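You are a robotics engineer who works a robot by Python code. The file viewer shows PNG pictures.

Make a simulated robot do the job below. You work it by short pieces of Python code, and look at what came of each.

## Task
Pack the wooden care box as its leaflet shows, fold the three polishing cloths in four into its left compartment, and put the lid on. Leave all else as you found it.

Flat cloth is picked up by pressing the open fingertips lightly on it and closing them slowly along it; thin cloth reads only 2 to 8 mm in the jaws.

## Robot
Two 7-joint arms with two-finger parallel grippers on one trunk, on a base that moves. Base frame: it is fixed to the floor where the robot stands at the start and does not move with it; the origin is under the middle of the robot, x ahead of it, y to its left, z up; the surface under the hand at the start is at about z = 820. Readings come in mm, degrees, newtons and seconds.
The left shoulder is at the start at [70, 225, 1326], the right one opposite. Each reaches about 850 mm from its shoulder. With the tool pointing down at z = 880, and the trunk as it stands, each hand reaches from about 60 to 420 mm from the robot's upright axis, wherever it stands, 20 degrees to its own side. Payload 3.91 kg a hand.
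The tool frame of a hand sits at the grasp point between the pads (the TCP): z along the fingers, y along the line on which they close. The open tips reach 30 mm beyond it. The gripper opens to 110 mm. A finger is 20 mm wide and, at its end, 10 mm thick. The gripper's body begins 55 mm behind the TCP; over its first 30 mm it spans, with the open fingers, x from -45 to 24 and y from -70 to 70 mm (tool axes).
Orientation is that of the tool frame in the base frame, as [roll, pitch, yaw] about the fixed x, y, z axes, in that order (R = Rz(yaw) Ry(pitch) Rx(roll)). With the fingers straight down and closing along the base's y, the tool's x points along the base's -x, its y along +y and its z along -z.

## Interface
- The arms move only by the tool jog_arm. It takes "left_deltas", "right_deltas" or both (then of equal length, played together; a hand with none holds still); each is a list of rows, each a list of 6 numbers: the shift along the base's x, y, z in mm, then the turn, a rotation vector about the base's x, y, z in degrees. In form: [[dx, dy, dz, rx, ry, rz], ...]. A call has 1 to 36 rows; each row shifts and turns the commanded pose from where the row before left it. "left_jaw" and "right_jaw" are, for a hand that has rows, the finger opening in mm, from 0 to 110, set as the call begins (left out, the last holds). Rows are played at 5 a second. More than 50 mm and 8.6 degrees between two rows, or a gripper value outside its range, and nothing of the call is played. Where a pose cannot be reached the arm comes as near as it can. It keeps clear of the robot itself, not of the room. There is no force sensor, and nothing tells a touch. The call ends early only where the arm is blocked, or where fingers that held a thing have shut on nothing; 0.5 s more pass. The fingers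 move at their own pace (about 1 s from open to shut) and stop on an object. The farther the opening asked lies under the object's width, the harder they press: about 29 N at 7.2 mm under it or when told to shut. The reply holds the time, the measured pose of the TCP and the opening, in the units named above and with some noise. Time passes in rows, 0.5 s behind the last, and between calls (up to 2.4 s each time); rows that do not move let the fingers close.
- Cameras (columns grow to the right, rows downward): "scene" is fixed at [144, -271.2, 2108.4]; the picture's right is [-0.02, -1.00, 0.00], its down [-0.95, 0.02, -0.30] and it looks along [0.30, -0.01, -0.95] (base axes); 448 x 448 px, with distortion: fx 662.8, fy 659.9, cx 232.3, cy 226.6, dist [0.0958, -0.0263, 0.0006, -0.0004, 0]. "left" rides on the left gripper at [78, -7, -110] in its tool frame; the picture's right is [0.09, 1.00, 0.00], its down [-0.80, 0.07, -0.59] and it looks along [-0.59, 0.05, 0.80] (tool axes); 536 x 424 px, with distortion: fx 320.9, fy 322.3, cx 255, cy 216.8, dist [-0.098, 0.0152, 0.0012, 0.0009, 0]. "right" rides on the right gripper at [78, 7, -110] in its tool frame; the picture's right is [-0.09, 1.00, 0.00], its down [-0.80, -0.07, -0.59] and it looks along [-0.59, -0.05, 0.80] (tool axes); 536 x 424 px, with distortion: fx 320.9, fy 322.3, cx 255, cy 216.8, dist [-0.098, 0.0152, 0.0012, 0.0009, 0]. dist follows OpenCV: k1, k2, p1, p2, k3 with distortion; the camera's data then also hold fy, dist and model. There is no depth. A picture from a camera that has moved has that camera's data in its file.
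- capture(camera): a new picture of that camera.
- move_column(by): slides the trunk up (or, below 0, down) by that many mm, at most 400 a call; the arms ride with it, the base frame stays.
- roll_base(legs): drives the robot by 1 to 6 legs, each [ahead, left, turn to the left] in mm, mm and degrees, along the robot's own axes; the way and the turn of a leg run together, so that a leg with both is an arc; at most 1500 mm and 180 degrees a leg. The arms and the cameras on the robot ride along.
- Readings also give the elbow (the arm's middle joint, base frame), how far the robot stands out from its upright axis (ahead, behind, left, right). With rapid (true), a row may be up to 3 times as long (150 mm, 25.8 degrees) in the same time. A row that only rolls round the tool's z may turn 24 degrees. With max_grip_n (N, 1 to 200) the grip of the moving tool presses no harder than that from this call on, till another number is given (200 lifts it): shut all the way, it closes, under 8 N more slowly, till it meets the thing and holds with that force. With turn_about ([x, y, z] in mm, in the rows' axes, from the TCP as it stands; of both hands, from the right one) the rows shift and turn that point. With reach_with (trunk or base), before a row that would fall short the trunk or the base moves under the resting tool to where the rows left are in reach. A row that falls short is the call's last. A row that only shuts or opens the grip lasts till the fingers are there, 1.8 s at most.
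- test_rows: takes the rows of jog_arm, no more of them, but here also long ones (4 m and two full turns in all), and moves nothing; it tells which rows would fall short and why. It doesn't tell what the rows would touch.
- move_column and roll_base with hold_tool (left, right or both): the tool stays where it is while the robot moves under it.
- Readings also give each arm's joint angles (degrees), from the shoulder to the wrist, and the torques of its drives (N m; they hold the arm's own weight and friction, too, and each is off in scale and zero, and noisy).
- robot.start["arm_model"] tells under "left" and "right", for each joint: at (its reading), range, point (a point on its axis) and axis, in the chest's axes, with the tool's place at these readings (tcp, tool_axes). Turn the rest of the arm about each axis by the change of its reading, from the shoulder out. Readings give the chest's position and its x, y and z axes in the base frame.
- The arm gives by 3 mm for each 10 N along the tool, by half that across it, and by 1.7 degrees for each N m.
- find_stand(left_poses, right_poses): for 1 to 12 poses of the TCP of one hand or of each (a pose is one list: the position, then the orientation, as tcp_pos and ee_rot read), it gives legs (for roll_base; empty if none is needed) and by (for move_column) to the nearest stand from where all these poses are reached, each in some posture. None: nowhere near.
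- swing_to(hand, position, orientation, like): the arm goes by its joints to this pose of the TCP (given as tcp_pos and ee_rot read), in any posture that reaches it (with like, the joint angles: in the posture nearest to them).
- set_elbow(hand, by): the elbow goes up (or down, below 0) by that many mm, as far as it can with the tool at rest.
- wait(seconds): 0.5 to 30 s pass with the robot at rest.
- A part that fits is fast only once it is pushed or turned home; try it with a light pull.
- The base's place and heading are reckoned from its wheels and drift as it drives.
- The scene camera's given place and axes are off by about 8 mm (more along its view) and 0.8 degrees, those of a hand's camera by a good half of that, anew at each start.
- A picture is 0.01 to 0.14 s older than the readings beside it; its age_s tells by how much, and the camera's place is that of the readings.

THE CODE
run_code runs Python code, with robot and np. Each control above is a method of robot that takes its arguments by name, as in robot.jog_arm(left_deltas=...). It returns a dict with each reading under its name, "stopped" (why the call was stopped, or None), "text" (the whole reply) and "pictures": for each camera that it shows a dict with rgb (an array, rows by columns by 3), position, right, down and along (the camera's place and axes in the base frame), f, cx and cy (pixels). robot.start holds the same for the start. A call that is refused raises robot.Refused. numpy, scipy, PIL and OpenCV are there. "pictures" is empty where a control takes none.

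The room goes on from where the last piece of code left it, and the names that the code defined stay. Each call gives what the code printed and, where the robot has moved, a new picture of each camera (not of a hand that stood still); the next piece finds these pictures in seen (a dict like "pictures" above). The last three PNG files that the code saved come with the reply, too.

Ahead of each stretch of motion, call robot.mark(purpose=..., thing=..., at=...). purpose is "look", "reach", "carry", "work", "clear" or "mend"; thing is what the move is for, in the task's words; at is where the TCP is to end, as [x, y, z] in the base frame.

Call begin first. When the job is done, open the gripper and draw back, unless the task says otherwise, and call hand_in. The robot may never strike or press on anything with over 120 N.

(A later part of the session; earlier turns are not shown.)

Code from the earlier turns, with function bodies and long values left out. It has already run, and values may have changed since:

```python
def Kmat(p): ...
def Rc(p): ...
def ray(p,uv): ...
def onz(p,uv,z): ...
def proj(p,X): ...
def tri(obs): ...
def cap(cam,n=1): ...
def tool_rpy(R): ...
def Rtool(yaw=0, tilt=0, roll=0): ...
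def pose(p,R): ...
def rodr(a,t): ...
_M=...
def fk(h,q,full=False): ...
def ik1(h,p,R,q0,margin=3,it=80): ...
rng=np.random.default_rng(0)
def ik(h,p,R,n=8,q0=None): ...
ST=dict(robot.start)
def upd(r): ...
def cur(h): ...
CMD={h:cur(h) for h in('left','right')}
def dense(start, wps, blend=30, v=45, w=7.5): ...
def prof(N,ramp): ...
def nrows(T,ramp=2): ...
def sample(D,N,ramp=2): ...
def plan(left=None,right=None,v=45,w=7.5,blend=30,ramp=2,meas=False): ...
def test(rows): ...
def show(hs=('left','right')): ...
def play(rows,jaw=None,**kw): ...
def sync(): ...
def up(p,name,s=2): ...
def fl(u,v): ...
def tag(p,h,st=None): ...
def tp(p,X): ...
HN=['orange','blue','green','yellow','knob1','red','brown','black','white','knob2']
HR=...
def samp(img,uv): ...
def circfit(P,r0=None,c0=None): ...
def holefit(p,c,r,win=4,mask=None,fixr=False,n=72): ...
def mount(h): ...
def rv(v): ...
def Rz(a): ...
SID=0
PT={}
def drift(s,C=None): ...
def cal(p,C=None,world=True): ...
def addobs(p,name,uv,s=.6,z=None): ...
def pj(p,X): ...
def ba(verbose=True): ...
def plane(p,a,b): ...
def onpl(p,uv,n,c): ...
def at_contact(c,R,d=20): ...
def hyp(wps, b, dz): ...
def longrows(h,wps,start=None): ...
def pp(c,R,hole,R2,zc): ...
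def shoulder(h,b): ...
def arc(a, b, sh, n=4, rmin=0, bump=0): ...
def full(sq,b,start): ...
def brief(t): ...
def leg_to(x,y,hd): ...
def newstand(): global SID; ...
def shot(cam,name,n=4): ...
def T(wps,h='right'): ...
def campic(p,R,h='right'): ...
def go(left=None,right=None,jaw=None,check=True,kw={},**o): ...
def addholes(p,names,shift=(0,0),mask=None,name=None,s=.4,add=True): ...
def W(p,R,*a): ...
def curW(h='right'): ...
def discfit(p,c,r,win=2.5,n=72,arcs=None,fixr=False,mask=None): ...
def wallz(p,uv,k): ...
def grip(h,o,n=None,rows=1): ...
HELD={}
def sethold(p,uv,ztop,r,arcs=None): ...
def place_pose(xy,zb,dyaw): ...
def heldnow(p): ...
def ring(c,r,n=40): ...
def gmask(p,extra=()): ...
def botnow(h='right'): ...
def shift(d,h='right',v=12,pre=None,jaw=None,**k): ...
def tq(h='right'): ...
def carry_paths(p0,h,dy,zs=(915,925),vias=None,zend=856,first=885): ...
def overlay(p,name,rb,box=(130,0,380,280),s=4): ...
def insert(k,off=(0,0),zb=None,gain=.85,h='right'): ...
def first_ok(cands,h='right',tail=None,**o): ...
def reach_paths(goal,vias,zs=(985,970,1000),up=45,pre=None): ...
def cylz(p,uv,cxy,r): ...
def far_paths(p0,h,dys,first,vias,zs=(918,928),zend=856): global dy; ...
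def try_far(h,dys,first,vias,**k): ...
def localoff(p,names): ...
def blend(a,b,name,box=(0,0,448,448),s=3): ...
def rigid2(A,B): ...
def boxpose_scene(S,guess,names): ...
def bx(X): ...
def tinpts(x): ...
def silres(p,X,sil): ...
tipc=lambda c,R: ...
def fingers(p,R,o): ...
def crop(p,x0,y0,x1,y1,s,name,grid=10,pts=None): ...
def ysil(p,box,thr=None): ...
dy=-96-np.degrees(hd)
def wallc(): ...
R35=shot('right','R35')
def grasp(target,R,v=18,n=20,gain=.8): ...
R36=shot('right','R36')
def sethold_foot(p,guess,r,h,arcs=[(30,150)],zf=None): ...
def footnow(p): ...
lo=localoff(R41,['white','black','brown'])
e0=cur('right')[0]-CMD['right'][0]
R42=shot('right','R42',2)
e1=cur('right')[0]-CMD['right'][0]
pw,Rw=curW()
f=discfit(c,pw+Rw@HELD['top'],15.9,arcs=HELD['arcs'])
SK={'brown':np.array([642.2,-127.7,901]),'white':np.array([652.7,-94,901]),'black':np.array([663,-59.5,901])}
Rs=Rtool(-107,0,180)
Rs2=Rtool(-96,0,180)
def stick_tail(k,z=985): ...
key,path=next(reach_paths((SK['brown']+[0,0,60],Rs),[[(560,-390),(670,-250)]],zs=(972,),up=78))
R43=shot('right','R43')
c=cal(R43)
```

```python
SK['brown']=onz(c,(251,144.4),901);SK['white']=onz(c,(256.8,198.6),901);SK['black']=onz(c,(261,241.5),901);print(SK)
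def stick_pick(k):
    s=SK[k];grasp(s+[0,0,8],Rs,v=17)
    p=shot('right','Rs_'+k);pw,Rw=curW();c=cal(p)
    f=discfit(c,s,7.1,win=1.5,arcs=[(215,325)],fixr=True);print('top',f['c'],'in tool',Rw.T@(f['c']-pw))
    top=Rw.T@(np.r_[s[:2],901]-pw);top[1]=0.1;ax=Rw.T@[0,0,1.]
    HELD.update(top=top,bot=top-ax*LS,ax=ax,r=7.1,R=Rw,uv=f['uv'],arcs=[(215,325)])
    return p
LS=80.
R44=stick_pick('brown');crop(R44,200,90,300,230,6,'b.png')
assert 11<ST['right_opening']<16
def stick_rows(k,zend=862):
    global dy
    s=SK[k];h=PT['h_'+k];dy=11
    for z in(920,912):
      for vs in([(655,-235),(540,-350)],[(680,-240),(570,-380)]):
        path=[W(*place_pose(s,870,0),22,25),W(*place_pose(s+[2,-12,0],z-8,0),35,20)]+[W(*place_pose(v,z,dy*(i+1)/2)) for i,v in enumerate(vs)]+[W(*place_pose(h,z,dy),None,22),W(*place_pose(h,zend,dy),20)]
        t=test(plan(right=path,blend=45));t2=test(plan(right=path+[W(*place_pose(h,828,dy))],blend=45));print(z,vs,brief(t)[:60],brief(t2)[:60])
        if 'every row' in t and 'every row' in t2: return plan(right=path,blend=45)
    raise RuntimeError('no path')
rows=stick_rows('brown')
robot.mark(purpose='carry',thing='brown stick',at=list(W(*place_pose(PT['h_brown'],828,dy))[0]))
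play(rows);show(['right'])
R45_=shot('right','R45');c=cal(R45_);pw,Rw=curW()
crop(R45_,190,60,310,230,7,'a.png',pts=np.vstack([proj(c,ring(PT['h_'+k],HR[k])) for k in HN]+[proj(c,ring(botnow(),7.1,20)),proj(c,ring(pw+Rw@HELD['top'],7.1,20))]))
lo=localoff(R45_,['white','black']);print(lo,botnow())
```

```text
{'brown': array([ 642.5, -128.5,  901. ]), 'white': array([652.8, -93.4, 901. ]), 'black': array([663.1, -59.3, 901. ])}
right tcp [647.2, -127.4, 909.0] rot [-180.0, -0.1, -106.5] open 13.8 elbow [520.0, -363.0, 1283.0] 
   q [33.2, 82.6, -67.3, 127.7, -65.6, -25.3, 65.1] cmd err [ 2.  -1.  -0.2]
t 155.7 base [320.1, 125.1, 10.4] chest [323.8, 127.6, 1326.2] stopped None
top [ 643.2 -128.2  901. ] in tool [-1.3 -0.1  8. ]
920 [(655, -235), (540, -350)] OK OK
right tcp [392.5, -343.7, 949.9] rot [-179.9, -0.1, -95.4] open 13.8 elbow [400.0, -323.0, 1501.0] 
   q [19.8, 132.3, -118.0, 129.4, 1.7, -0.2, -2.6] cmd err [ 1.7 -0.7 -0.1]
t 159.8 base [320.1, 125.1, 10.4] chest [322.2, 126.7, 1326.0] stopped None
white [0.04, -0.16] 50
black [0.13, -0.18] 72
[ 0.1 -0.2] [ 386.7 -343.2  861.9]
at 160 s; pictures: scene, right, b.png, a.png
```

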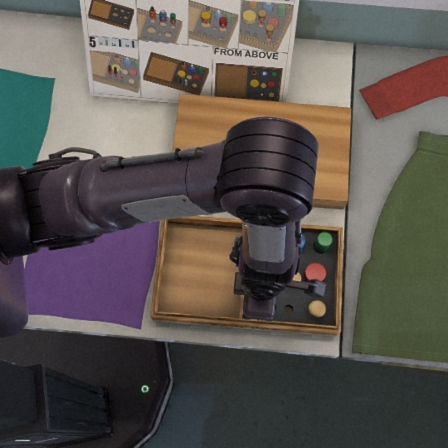

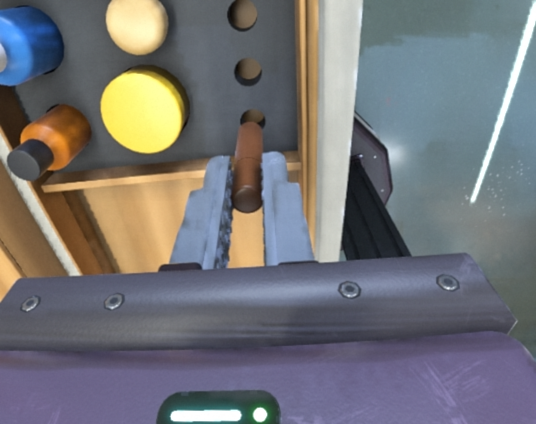

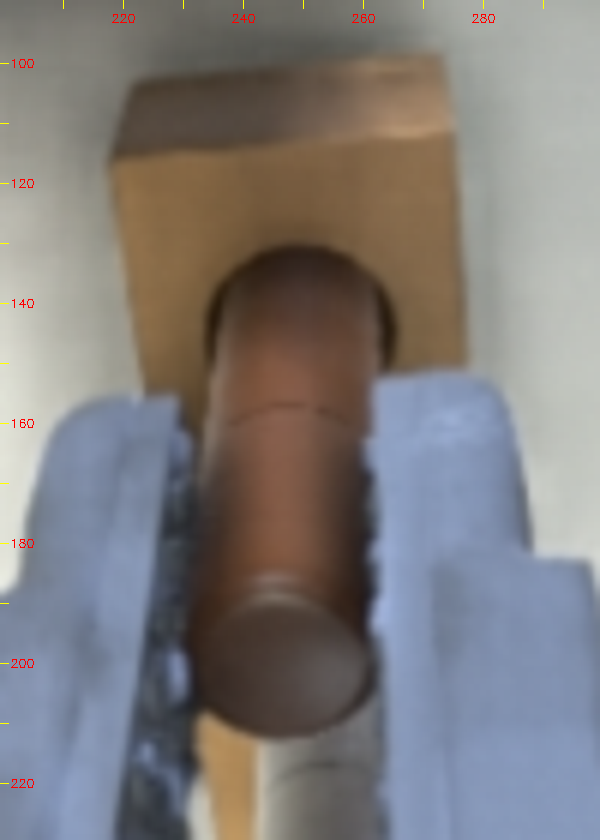

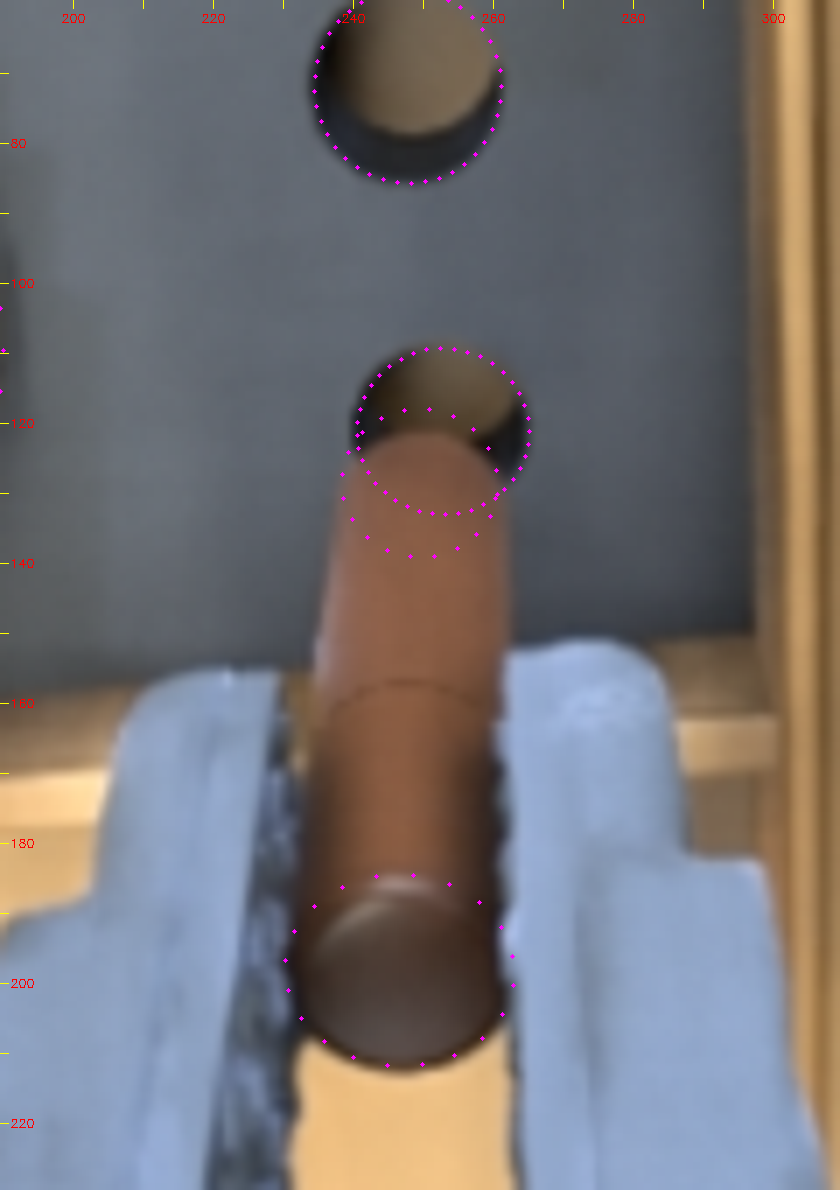

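```python
def stick_len(p):
    c=cal(p);pw,Rw=curW();best=[]
    for L in(70,72,74,76,78):
        b=pw+Rw@(HELD['top']-HELD['ax']*L);f=discfit(c,b,7.1,win=1.8,arcs=[(35,145)],fixr=True);best.append((L,np.round(Rw.T@(f['c']-b),2)[:2].tolist()))
    print(best)
stick_len(R45_)
LS=74.;HELD['bot']=HELD['top']-HELD['ax']*LS
insert('brown',lo,gain=.9,zb=850.5)
R46=shot('right','R46');c=cal(R46);pw,Rw=curW()
crop(R46,210,90,290,170,12,'a.png',pts=np.vstack([proj(c,ring(PT['h_brown']+np.r_[lo,0],8.3)),proj(c,ring(botnow(),7.1,20))]))
```

```text
[(70, [1.52, 0.45]), (72, [0.78, 0.34]), (74, [0.06, 0.22]), (76, [-0.67, 0.12]), (78, [-1.4, 0.02])]
bottom [ 386.7 -343.2  867.9] corr [-1.6  0.5]
torques [-4.14, 12.28, -0.75, -0.04, -0.19, 0.12, 0.0]
now [ 385.7 -342.9  850.5] hole [ 384.8 -342.5  847.8] cmd err [ 2.3 -0.9 -0.1]
torques [-3.27, 11.61, -1.3, -0.02, -0.01, -0.03, -0.03]
at 161 s; pictures: scene, right, a.png
```

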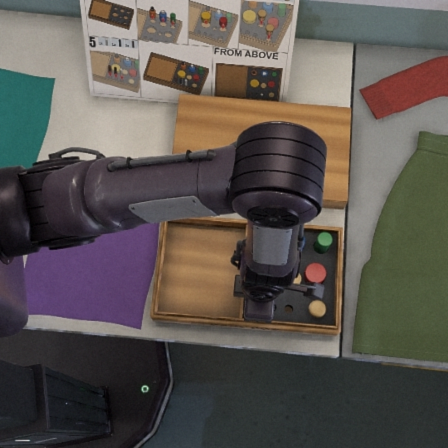

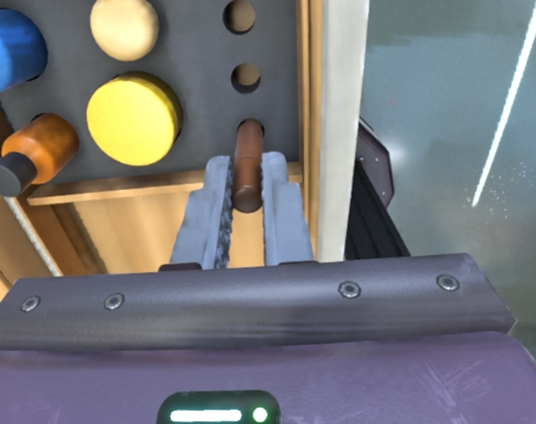

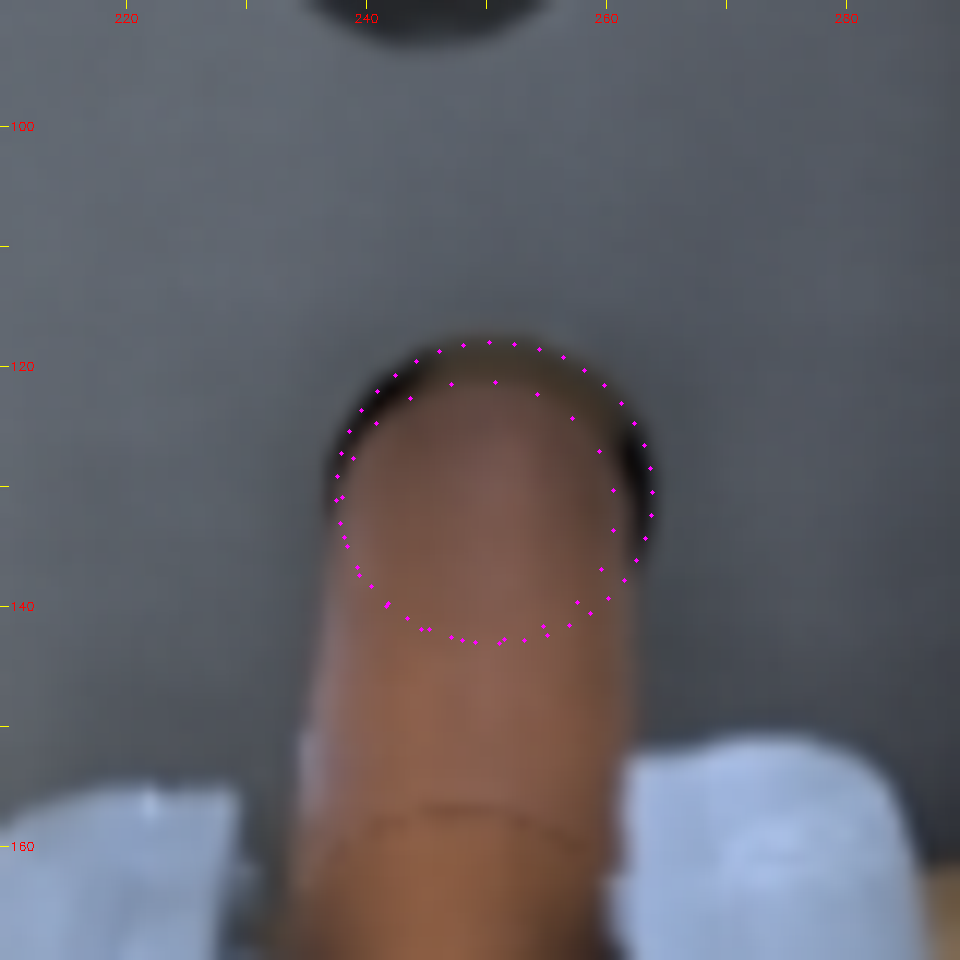

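```python
shift([-.6,.2,829-botnow()[2]],pre=[-.6,.2,-1],v=7);print(botnow(),cur('right')[0]-CMD['right'][0]);tq()
R47=shot('right','R47',2);heldnow(R47);crop(R47,200,90,300,230,6,'b.png')
robot.mark(purpose='clear',thing='brown stick',at=list(CMD['right'][0]+[0,0,50]))
grip('right',32)
def to_stick(k):
    cands=reach_paths((SK[k]+[0,0,60],Rs),[[(540,-345),(660,-220)],[(570,-380),(690,-230)]],zs=(968,975),up=52)
    rows=first_ok(cands,tail=stick_tail(k),blend=50,w=8.3)
    robot.mark(purpose='reach',thing=k+' stick',at=list(W(SK[k]+[0,0,8],Rs)[0]));play(rows);show(['right'])
    p=shot('right','Rh_'+k);c=cal(p);f=discfit(c,SK[k],7.1,win=1.5,arcs=[(180,360)],fixr=True);print(f['c'],SK[k],f['n'])
    crop(p,190,40,310,220,5,'a.png',pts=proj(c,ring(f['c'],7.1,20)));return f['c']
sk=to_stick('black')
```

```text
[ 385.1 -342.4  829.5] [ 2.3 -0.6  0.4]
torques [-4.01, 12.55, -1.01, 0.54, -0.14, 0.07, -0.09]
top px [246.6 199.6] was [246.3 199.5] top shift [0.1 0.5 0. ] bottom at [ 385.1 -342.4  829.5] axis [-0.002, 0.0, 1.0]
using (968, [(540, -345), (660, -220)]) 15 rows
right tcp [669.1, -57.6, 960.7] rot [180.0, -0.1, -106.7] open 31.7 elbow [585.0, -329.0, 1260.0] 
   q [56.0, 68.9, -76.4, 130.5, -83.5, -21.0, 86.2] cmd err [ 2.  -0.4 -0.3]
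t 166.5 base [320.1, 125.1, 10.4] chest [324.2, 128.2, 1326.2] stopped None
[663.1 -58.9 901. ] [663.1 -59.3 901. ] 36
at 166 s; pictures: scene, right, b.png, a.png
```

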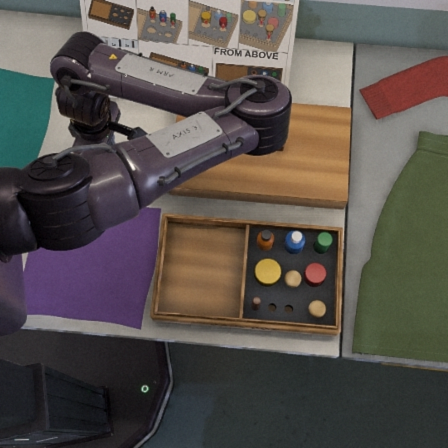

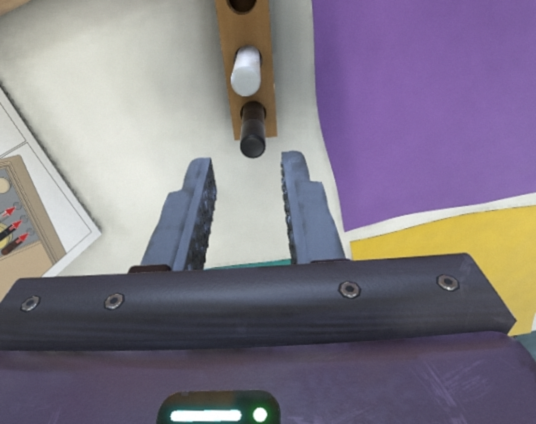

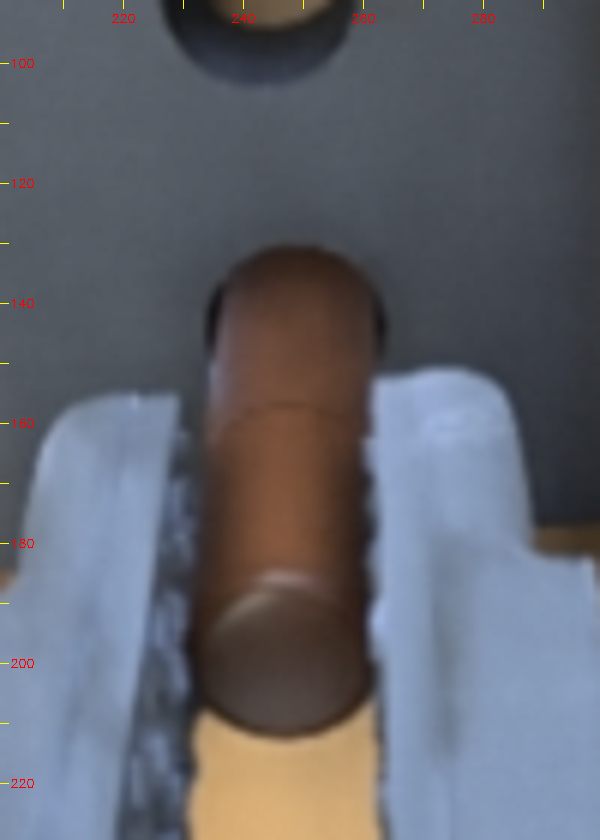

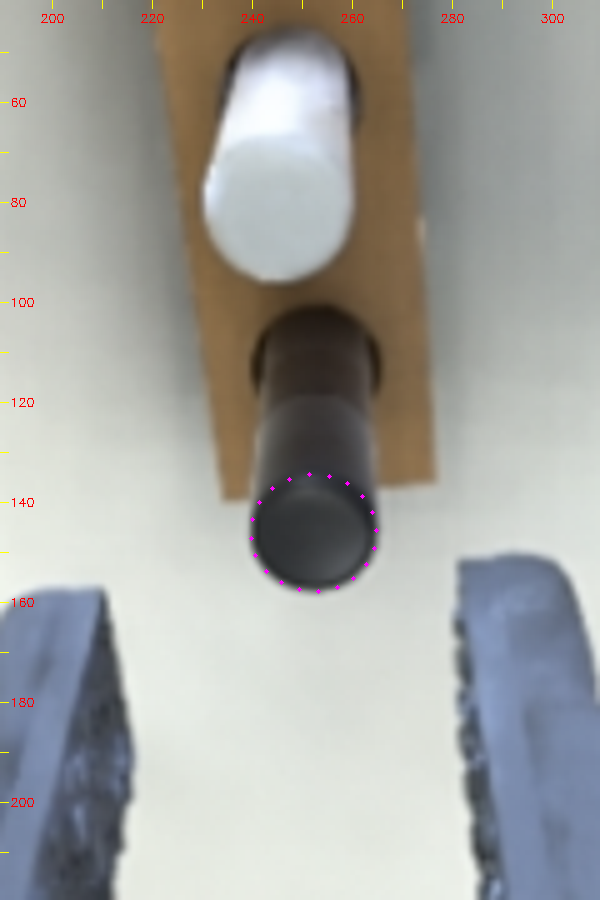

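```python
SK['black']=sk
R48=stick_pick('black');assert 11<ST['right_opening']<16
def stick_rows(k,zend=853,side=(0,0)):
    global dy
    s=SK[k];h=PT['h_'+k];dy=11
    for z in(920,914):
      for vs in([(675,-235),(545,-360)],[(690,-240),(575,-385)]):
        path=[W(*place_pose(s,872,0),22,14),W(*place_pose(s+[side[0],side[1],0],898,0),35,20)]+[W(*place_pose(v,z-8*(1-i),dy*(i+1)/2)) for i,v in enumerate(vs)]+[W(*place_pose(h,z,dy),None,22),W(*place_pose(h,zend,dy),18)]
        t=test(plan(right=path,blend=45));t2=test(plan(right=path+[W(*place_pose(h,828,dy))],blend=45));print(z,vs,brief(t)[:60],brief(t2)[:60])
        if 'every row' in t and 'every row' in t2: return plan(right=path,blend=45)
    raise RuntimeError('no path')
def minclear(rows,obs):
    p,R=CMD['right'];Rd,td=drift(SID);B=[Rd@p+td+Rd@R@HELD['bot']]
    for d in rows['right']:
        p=p+d[:3];R=rv(d[3:])@R;B.append(Rd@p+td+Rd@R@HELD['bot'])
    B=np.array(B);B=np.vstack([np.linspace(a,b,8) for a,b in zip(B[:-1],B[1:])])
    for nm,(x,y,r,zt) in obs.items():
        print(nm,'clear',np.maximum(np.hypot(B[:,0]-x,B[:,1]-y)-r-HELD['r'],B[:,2]-zt).min().round(1),end='; ')
    print()
def boxobs(*ks): return {k:(PT['h_'+k][0],PT['h_'+k][1],HR[k],904) for k in ks}
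rows=stick_rows('black',side=(34,-12))
minclear(rows,dict(boxobs('orange','blue','brown'),white=(652.8,-93.4,7.2,902)))
robot.mark(purpose='carry',thing='black stick',at=list(W(*place_pose(PT['h_black'],828,dy))[0]))
```

```text
right tcp [667.4, -57.0, 909.1] rot [180.0, 0.1, -106.7] open 13.8 elbow [590.0, -324.0, 1253.0] 
   q [56.5, 67.1, -87.6, 124.4, -72.3, -26.5, 80.0] cmd err [ 1.9 -0.6 -0.1]
t 169.2 base [320.1, 125.1, 10.4] chest [324.0, 127.9, 1326.8] stopped None
top [663.2 -59.5 901. ] in tool [0.4 0.1 8.1]
920 [(675, -235), (545, -360)] OK OK
orange clear 15.2; blue clear 31.4; brown clear 16.2; white clear 21.6;
at 169 s; pictures: scene, right
```

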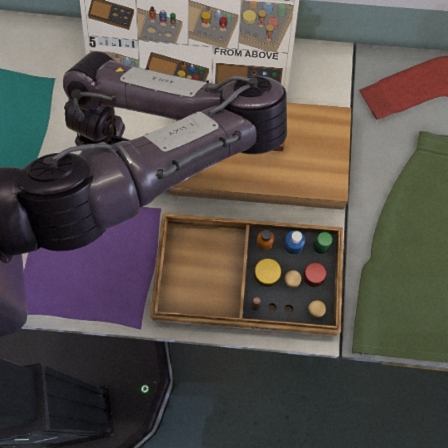

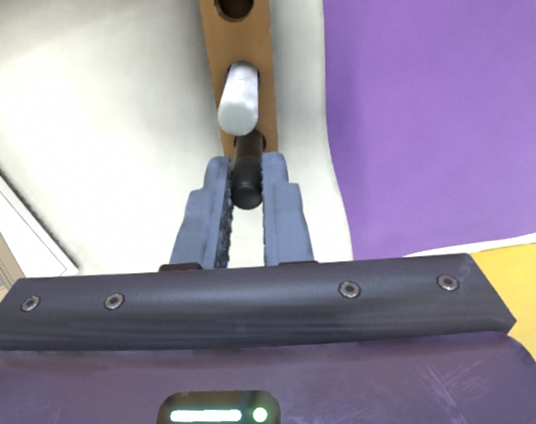

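```python
play(rows);show(['right'])
def stick_check(k,others):
    p=shot('right','Rm_'+k);c=cal(p);fs=HELD['arcs'];HELD['arcs']=[(35,145)];d=footnow(p);HELD['arcs']=fs
    lo=localoff(p,others);print(lo,'bottom-hole',botnow()-PT['h_'+k])
    crop(p,210,90,290,170,10,'a.png',pts=np.vstack([proj(c,ring(PT['h_'+k]+np.r_[lo,0],8.3)),proj(c,ring(botnow(),7.1,20))]));return lo,d
lo,fs=stick_check('black',['white'])
```

```text
right tcp [390.3, -375.0, 934.6] rot [179.9, 0.1, -95.8] open 13.8 elbow [387.0, -333.0, 1484.0] 
   q [25.8, 130.0, -120.5, 122.1, -1.4, 3.3, -2.8] cmd err [ 2.1 -0.8 -0.5]
t 173.9 base [320.1, 125.1, 10.4] chest [322.5, 126.6, 1326.5] stopped None
foot shift [0.04, -1.58, 0.0] 11
white [0.03, -0.14] 71
[ 0.  -0.1] bottom-hole [ 2.  -0.8  4.7]
at 174 s; pictures: scene, right, a.png
```

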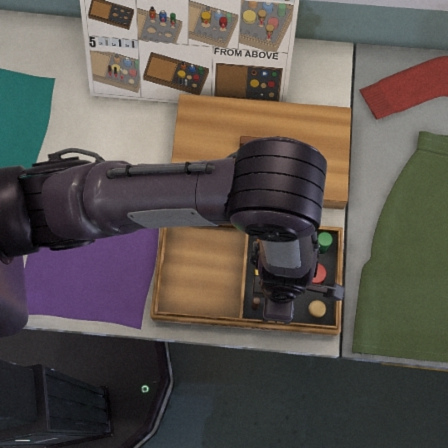

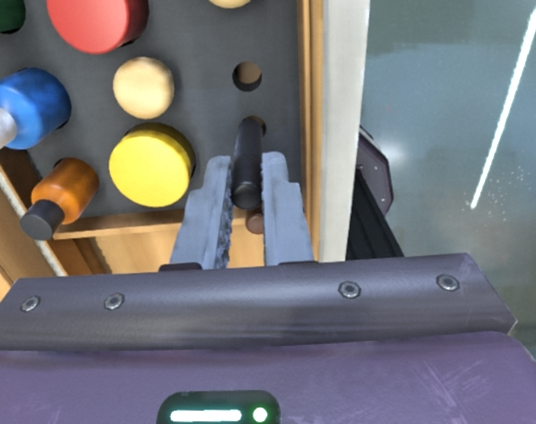

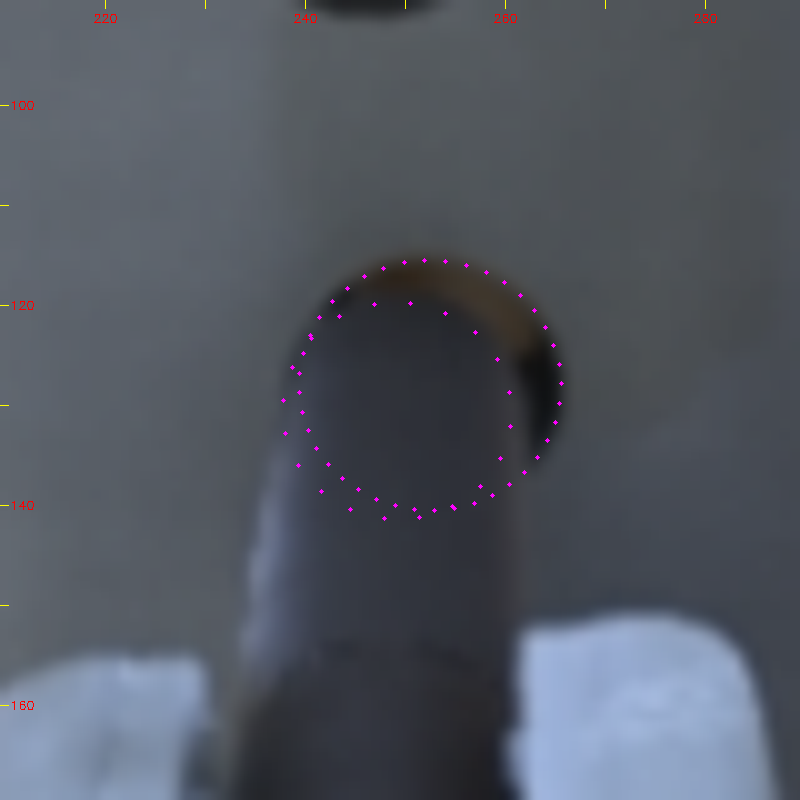

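```python
def stick_in(dx,dy_):
    e0=cur('right')[0]-CMD['right'][0];p,R=CMD['right'];b=botnow()
    go(right=[(p+[dx,dy_,-.5],R,2.5),(p+[dx,dy_,828.8-b[2]],R,7)],ramp=1,blend=0,check=False)
    print(botnow(),e0,cur('right')[0]-CMD['right'][0]);tq()
    q=shot('right','Rin',3);heldnow(q);crop(q,200,90,300,230,6,'b.png')
stick_in(-1.9,1.3)
```

```text
[ 381.6 -373.6  830.1] [ 2.1 -0.8 -0.5] [ 1.7 -0.6  0.8]
torques [-3.37, 10.79, -1.06, -0.6, -0.02, 0.1, -0.09]
top px [247.4 196.4] was [246.4 196. ] top shift [-0.5 -0.3  0. ] bottom at [ 381.6 -373.6  830.1] axis [0.002, -0.0, 1.0]
at 175 s; pictures: scene, right, b.png
```

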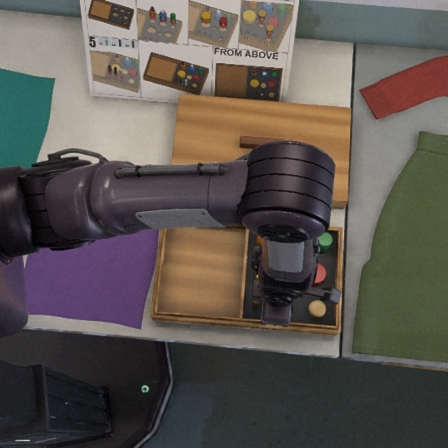

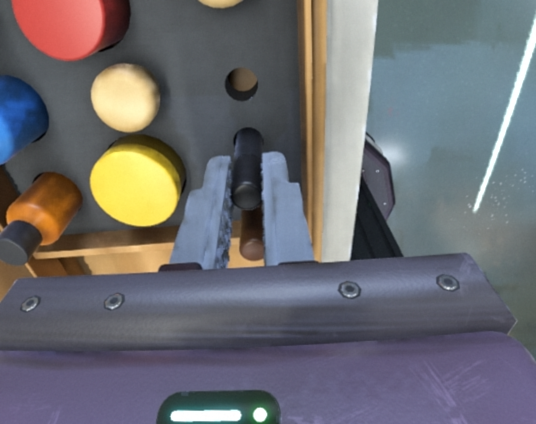

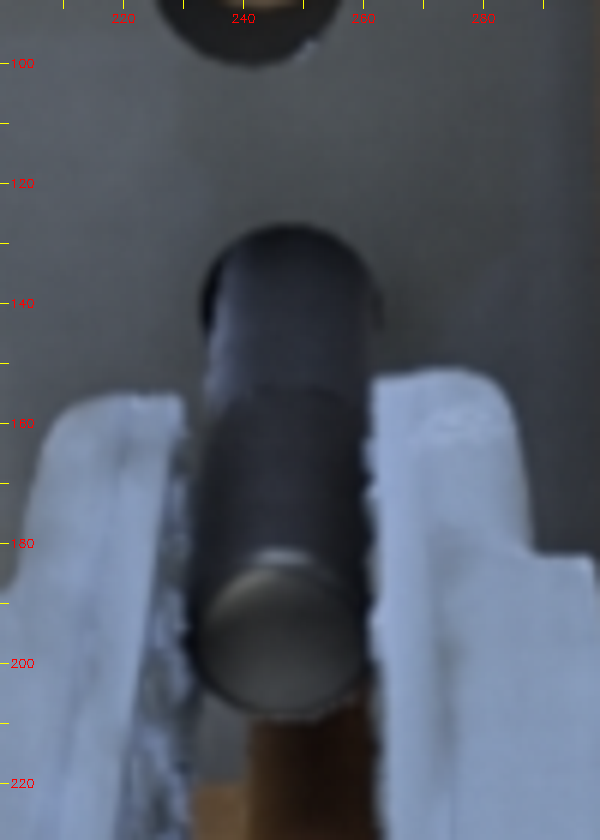

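```python
robot.mark(purpose='clear',thing='black stick',at=list(CMD['right'][0]+[0,0,50]))
grip('right',32)
LS=75.5
sk=to_stick('white');print(sk-SK['white'])
if np.linalg.norm(sk-SK['white'])<1.5: SK['white']=(sk+SK['white'])/2
R49=stick_pick('white');assert 11<ST['right_opening']<16
rows=stick_rows('white',side=(6,-20))
minclear(rows,boxobs('orange','blue','brown','black'))
```

```text
using (968, [(540, -345), (660, -220)]) 14 rows
right tcp [658.7, -92.2, 960.9] rot [179.9, -0.2, -106.4] open 31.7 elbow [541.0, -351.0, 1260.0] 
   q [35.2, 75.8, -55.5, 132.5, -83.6, -21.7, 78.5] cmd err [ 1.7 -0.9 -0.1]
t 179.5 base [320.1, 125.1, 10.4] chest [324.1, 128.0, 1326.0] stopped None
[652.8 -93.2 901. ] [652.8 -93.4 901. ] 36
[-0.   0.2  0. ]
right tcp [658.1, -91.6, 908.9] rot [179.9, 0.1, -106.4] open 13.8 elbow [542.0, -347.0, 1246.0] 
   q [32.7, 73.7, -63.1, 125.9, -73.6, -28.1, 71.1] cmd err [ 2.4 -1.1 -0.2]
t 182.1 base [320.1, 125.1, 10.4] chest [323.9, 127.8, 1326.3] stopped None
top [653.9 -93.6 901. ] in tool [-0.2  0.   7.9]
920 [(675, -235), (545, -360)] OK OK
orange clear 15.2; blue clear 22.4; brown clear 44.4; black clear 14.5;
at 182 s; pictures: scene, right, a.png
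```

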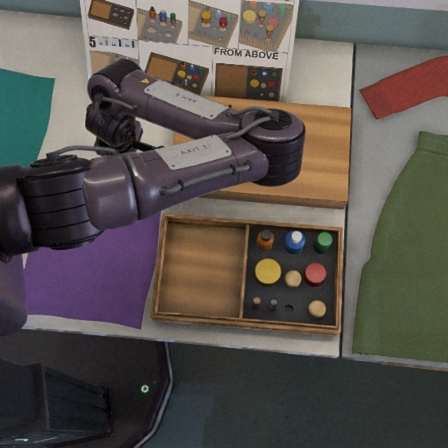

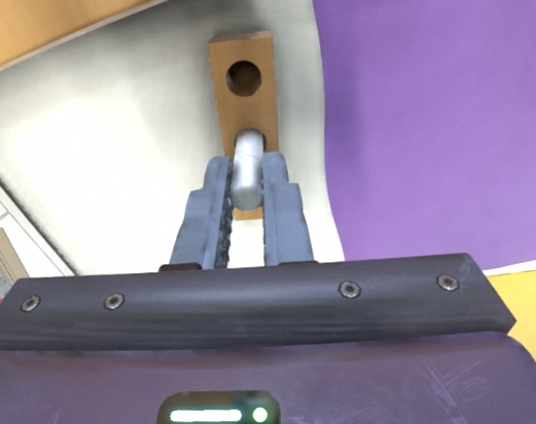

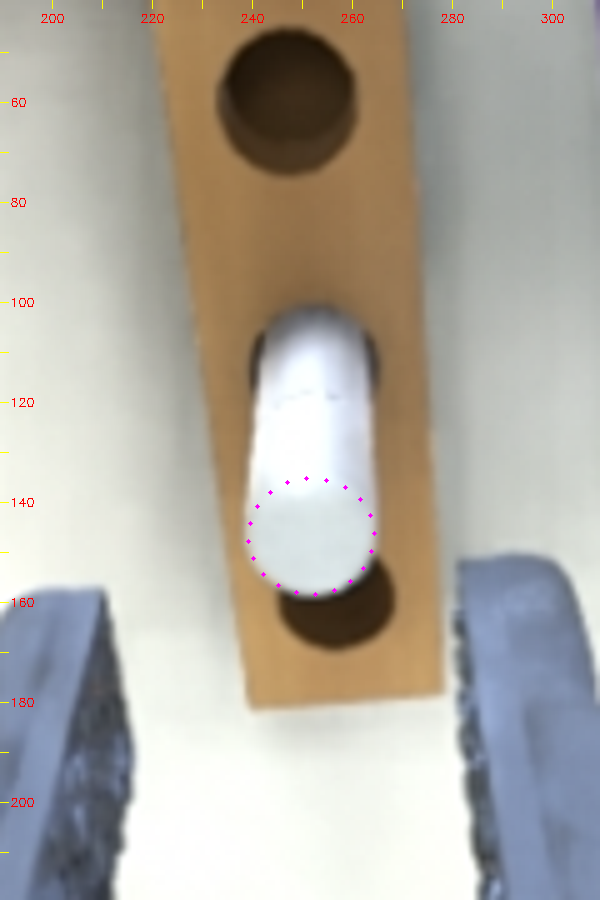

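```python
robot.mark(purpose='carry',thing='white stick',at=list(W(*place_pose(PT['h_white'],828,dy))[0]))
play(rows);show(['right'])
lo,fs=stick_check('white',[])
```

```text
right tcp [387.7, -406.3, 935.5] rot [179.9, 0.0, -95.4] open 13.8 elbow [376.0, -333.0, 1480.0] 
   q [29.6, 130.6, -121.3, 116.7, -4.6, 7.7, -4.6] cmd err [ 2.1 -0.3 -0.9]
t 186.3 base [320.1, 125.1, 10.4] chest [322.3, 126.5, 1326.3] stopped None
foot shift [-0.27, 0.15, 0.0] 21
[0. 0.] bottom-hole [ 2.1 -0.5  4.3]
at 186 s; pictures: scene, right, a.png
```

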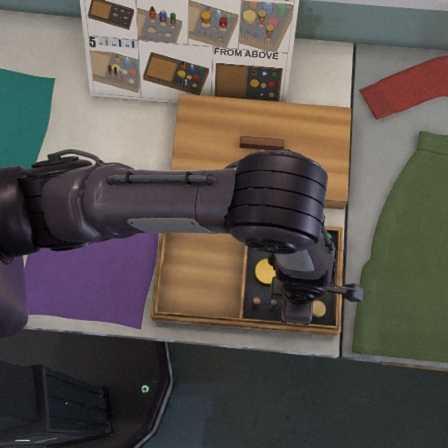

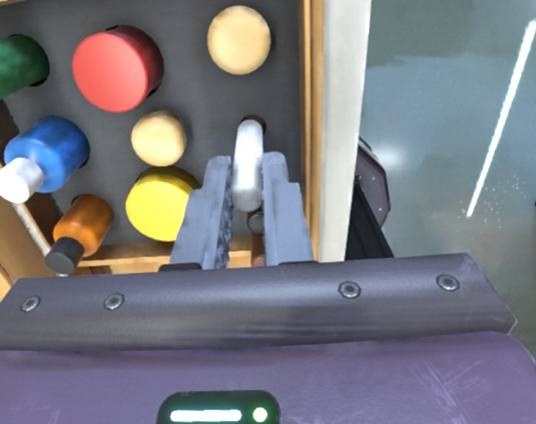

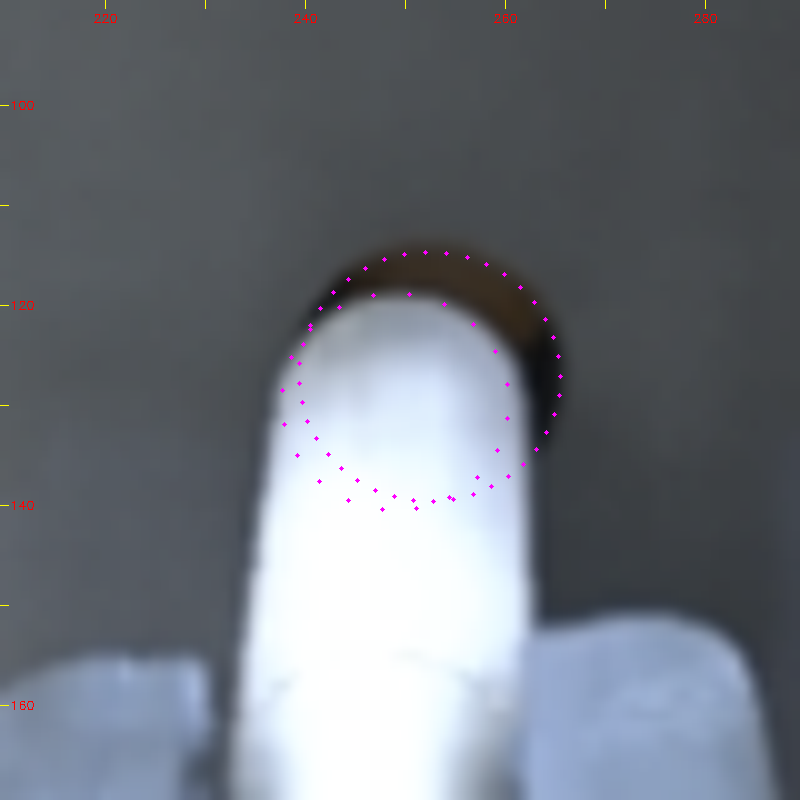

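```python
stick_in(-1.8,.25)
```

```text
[ 379.6 -406.4  829.3] [ 2.1 -0.3 -0.9] [ 2.3 -0.4 -0.4]
torques [-4.51, 12.61, -0.46, -1.16, -0.1, -0.04, -0.02]
top px [246.9 197.9] was [246.3 197.4] top shift [-0.1  0.4  0. ] bottom at [ 379.6 -406.4  829.3] axis [0.0, 0.002, 1.0]
at 188 s; pictures: scene, right, b.png
```

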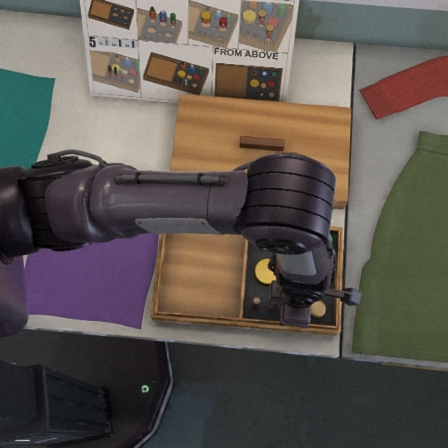

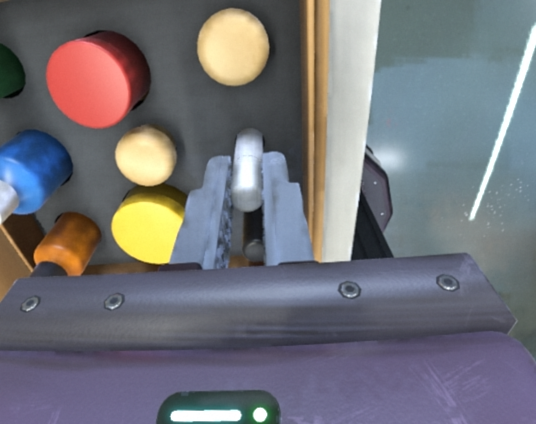

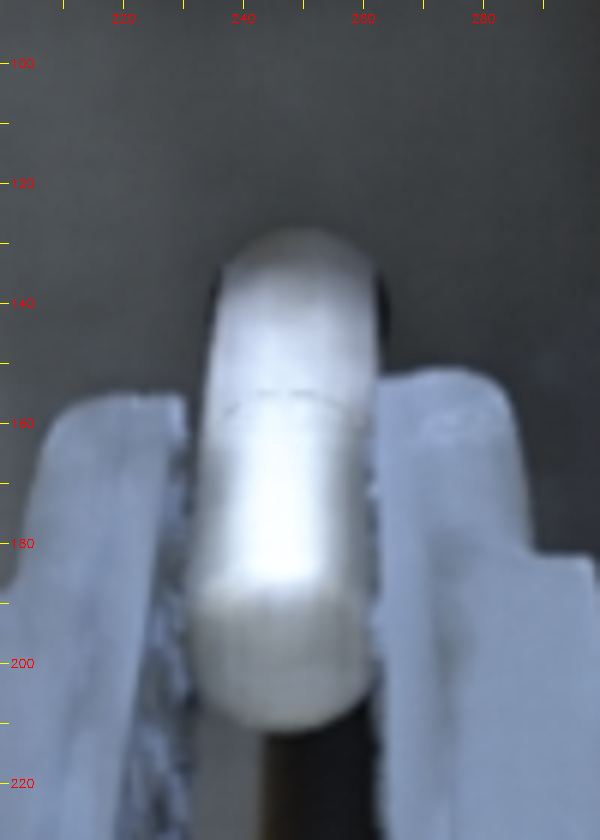

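```python
robot.mark(purpose='clear',thing='white stick',at=list(CMD['right'][0]+[0,0,80]))
grip('right',40);shift([0,0,80],v=30)
R50=shot('right','R50')
U=Rz(-7.3)@[1,0,0];V=Rz(-7.3)@[0,1,0];Z=np.array([0,0,1.])
def RR(lean=0,hd=-7.3): return rv(Rz(hd)@[0,1,0]*lean)@Rtool(hd-90,0,180)   # right hand: closes along hd, camera on the right; lean>0: hand leans ahead
def RL(lean=0,hd=-7.3): return rv(Rz(hd)@[0,1,0]*lean)@Rtool(hd-90,0,0)
cy=np.array([514,249,0.]);ct=np.array([789,219,0.]);cb=np.array([460,-245,0.])
def seqY(s,Rf):
    o=[]
    for c,du in((cy,1),(ct,-1)):
        m=c+V*100*s
        o+=[(m+Z*1000,Rf()),(m+Z*850,Rf()),(m+Z*990,Rf()),(m-U*40*du+Z*985,Rf()),(m+U*90*du+Z*860,Rf(25*du)),(m+U*110*du+Z*950,Rf(10*du))]
    return o
for b,dz in[((240,250,-7.3),0),((200,255,-7.3),0),((200,255,-7.3),-60),((240,250,-7.3),60)]:
    a=hyp([(np.array([480,-60,1000.]),RR(0,-20))]+seqY(-1,RR),b,dz);l=hyp(seqY(1,RL),b,dz)
    print(b,dz,'R',brief(robot.test_rows(right_deltas=longrows('right',a))['text']))
    print(b,dz,'L',brief(robot.test_rows(left_deltas=longrows('left',l))['text']))
```

```text
(240, 250, -7.3) 0 R row 1, 2, 3, 4, 5, 6 (row 1: joint 4, 5 at its end (1 is at the shoulder); short by 189.0 mm and 1.0 degrees; 
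(240, 250, -7.3) 0 L row 1, 2, 3, 4, 5, 6, 7, 8, 9, 10, 11, 12 (row 1: the arm would meet the robot's body; short by 245.0 mm and 1
(200, 255, -7.3) 0 R OK
(200, 255, -7.3) 0 L row 1, 2, 3, 4, 5, 6, 7, 8, 9, 10, 11, 12 (row 1: the arm would meet the robot's body; short by 212.0 mm and 1
(200, 255, -7.3) -60 R row 1, 2, 3, 4, 5, 6 (row 1: joint 4, 5 at its end (1 is at the shoulder); short by 242.0 mm and 1.0 degrees; 
(200, 255, -7.3) -60 L row 1, 2, 3, 4, 5, 6, 7, 8, 9, 10, 11, 12 (row 1: the arm would meet the robot's body; short by 182.0 mm and 1
(240, 250, -7.3) 60 R OK
(240, 250, -7.3) 60 L row 1, 2, 3, 4, 5, 6, 7, 8, 9, 10, 11, 12 (row 1: the arm would meet the robot's body; short by 281.0 mm and 1
at 190 s; pictures: scene, right
```

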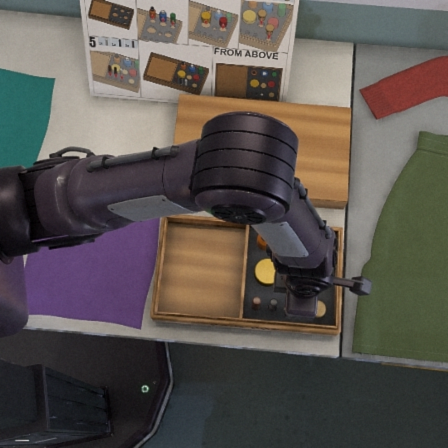

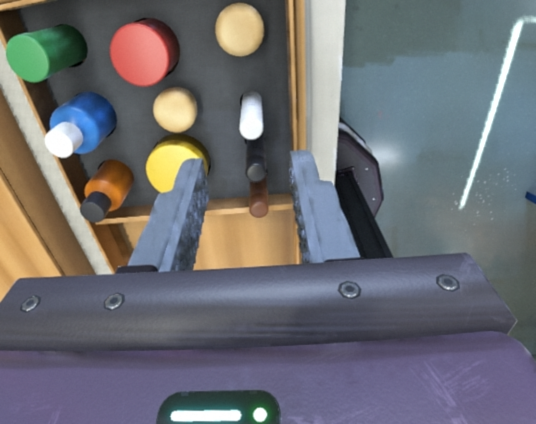

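```python
def tochest(p,R,b,dz=0):
    Q=Rz(-b[2]);return Q@(np.array(p,float)-[b[0],b[1],1326+dz]),Q@R
def family(h,p,R,n=60):
    out=[];m=_M[h]
    for i in range(n):
        q,e=ik1(h,p,R,rng.uniform(m['rg'][:,0]*.8,m['rg'][:,1]*.9),margin=0,it=60)
        if e<1:
            mg=np.minimum(q-m['rg'][:,0],m['rg'][:,1]-q).min();el=fk(h,q,True)[2][3];out.append((mg,q,el))
    return sorted(out,key=lambda x:-x[0])
for b,dz in[((200,255,-7.3),0),((200,255,-7.3),40)]:
    for nm,p in(('hoverY',cy+V*100+Z*1000),('pinchT',ct+V*100+Z*850)):
        F=family('left',*tochest(p,RL(),b,dz))
        print(b,dz,nm)
        for mg,q,el in F[:4]: print('   ',round(mg),np.round(q),np.round(el))
for b,dz in[((200,255,-7.3),40),((190,255,-7.3),20),((180,255,-7.3),0)]:
    a=hyp([(np.array([500,-60,1000.]),RR(0,-20))]+seqY(-1,RR),b,dz)
    print(b,dz,'R',brief(robot.test_rows(right_deltas=longrows('right',a))['text']))
```

```text
(200, 255, -7.3) 0 hoverY
    13 [ 102.   38. -117.  131.  -69.   -6.   90.] [309. 401.  40.]
    12 [ 104.   37. -120.  132.  -67.   -5.   90.] [310. 396.  52.]
    12 [ 106.   36. -122.  132.  -65.   -4.   91.] [311. 393.  60.]
    12 [ 109.   35. -125.  132.  -62.   -3.   92.] [311. 387.  72.]
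(200, 255, -7.3) 0 pinchT
    23 [ 37.   0.  -9.  48. -45. -82. -39.] [ 262.  227. -228.]
    23 [ 37.   0.  -9.  48. -44. -82. -39.] [ 262.  226. -229.]
    23 [  76.    7. -117.   39.  -61.   12.   39.] [355. 247. -81.]
    20 [ 46.   5. -23.  37. -64. -69. -15.] [ 295.  246. -194.]
(200, 255, -7.3) 40 hoverY
    16 [ 101.   34. -126.  128.  -61.  -10.   88.] [321. 384.  37.]
    16 [ 102.   34. -127.  128.  -60.  -10.   88.] [322. 381.  41.]
    16 [ 106.   31. -131.  128.  -56.   -8.   90.] [325. 371.  58.]
    13 [ 109.   29. -134.  129.  -52.   -7.   91.] [326. 360.  73.]
(200, 255, -7.3) 40 pinchT
    27 [ 47.   4. -28.  30. -53. -62. -23.] [ 297.  239. -192.]
    27 [ 46.   4. -26.  31. -52. -63. -25.] [ 295.  239. -195.]
    26 [ 48.   4. -31.  28. -55. -59. -20.] [ 302.  239. -186.]
    26 [ 42.   3. -20.  35. -46. -69. -33.] [ 282.  236. -209.]
(200, 255, -7.3) 40 R OK
(190, 255, -7.3) 20 R OK
(180, 255, -7.3) 0 R OK
at 190 s; pictures: scene
```

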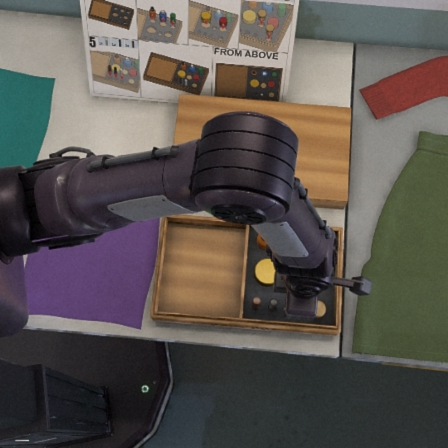

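```python
robot.mark(purpose='reach',thing='yellow polishing cloth',at=[501,150,1000])
r=upd(robot.roll_base(legs=[leg_to(192,257,-7)]));newstand();show()
L3=shot('left','L3');S7=shot('scene','S7',8)
```

```text
left tcp [681.4, 351.9, 1130.5] rot [180.0, 30.2, -179.0] open 109.9 elbow [387.0, 521.0, 1046.0] 
   q [15.0, 12.4, -21.4, 128.9, 5.0, -112.1, 26.4] cmd err [0. 0. 0.]
right tcp [87.2, -266.3, 993.1] rot [179.9, 0.0, -113.2] open 39.8 elbow [126.0, -167.0, 1528.0] 
   q [18.7, 139.5, -114.9, 122.3, -1.9, 13.8, -3.2] cmd err [0. 0. 0.]
t 192.2 base [191.6, 263.2, -7.1] chest [189.2, 261.2, 1325.8] stopped None
at 192 s; pictures: scene, right, left
```

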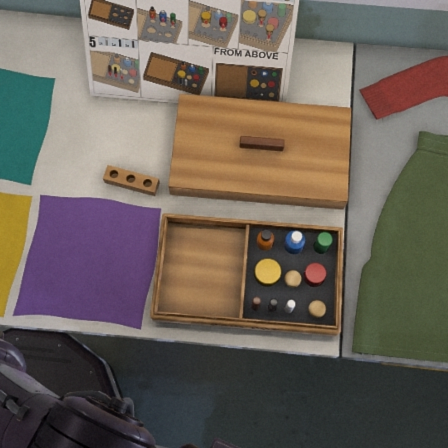

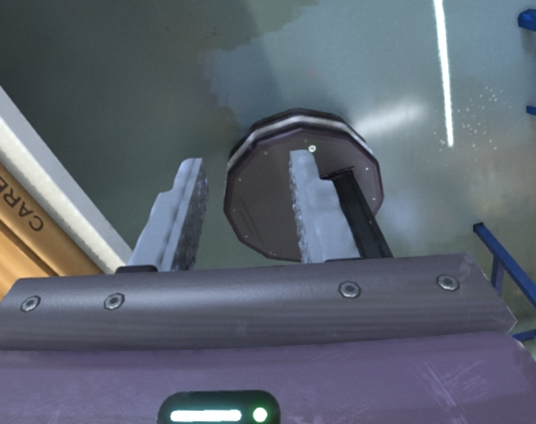

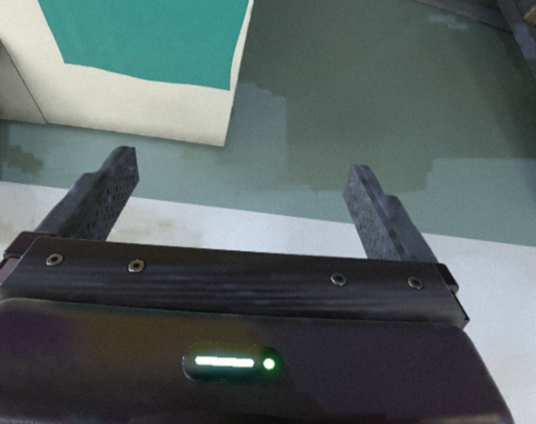

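```python
hl=W(cy+V*100+Z*995,RL());hr_=W(cy-V*100+Z*995,RR())
rows=first_ok([(1,[W((330,-240,1000),RR(0,-18)),W((500,-70,1000),RR(0,-12)),hr_]),(2,[W((360,-260,1000),RR(0,-18)),W((540,-70,1000),RR(0,-12)),hr_])],blend=100,tail=[W(cy-V*100+Z*850,RR())])
robot.mark(purpose='reach',thing='yellow polishing cloth',at=list(hl[0]))
r=upd(robot.swing_to(hand='left',position=[float(x) for x in hl[0]],orientation=[float(x) for x in tool_rpy(hl[1])],like=[100,36,-120,130,-66,-6,88]));CMD['left']=hl;show(['left'])
rows=first_ok([(1,[W((330,-240,1000),RR(0,-18)),W((500,-70,1000),RR(0,-12)),hr_]),(2,[W((360,-260,1000),RR(0,-18)),W((540,-70,1000),RR(0,-12)),hr_])],blend=100,tail=[W(cy-V*100+Z*850,RR())])
robot.mark(purpose='reach',thing='yellow polishing cloth',at=list(hr_[0]))
play(rows,{'right':50});show()
L4=shot('left','L4');R51=shot('right','R51')
```

```text
using 1 18 rows
left tcp [528.8, 350.3, 995.2] rot [179.9, 0.2, 83.1] open 109.9 elbow [550.0, 614.0, 1373.0] 
   q [103.0, 37.8, -119.3, 129.8, -66.8, -5.4, 88.6] cmd err [-0.  -0.   0.2]
t 196.8 base [191.6, 263.1, -7.1] chest [190.2, 260.6, 1326.6] stopped None
using 1 18 rows
left tcp [529.1, 351.5, 994.6] rot [-180.0, 0.2, 83.1] open 109.9 elbow [550.0, 614.0, 1373.0] 
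   q [103.2, 37.7, -119.2, 130.3, -67.0, -5.5, 89.2] cmd err [ 0.3  1.2 -0.4]
right tcp [505.0, 151.5, 994.4] rot [179.9, -0.2, -96.8] open 49.7 elbow [489.0, -118.0, 1352.0] 
   q [96.8, 25.8, -110.9, 123.9, -71.8, -4.9, 95.7] cmd err [ 0.2 -0.3 -0.6]
t 202.9 base [191.6, 263.1, -7.1] chest [193.2, 262.2, 1325.6] stopped None
at 203 s; pictures: scene, right, left
```

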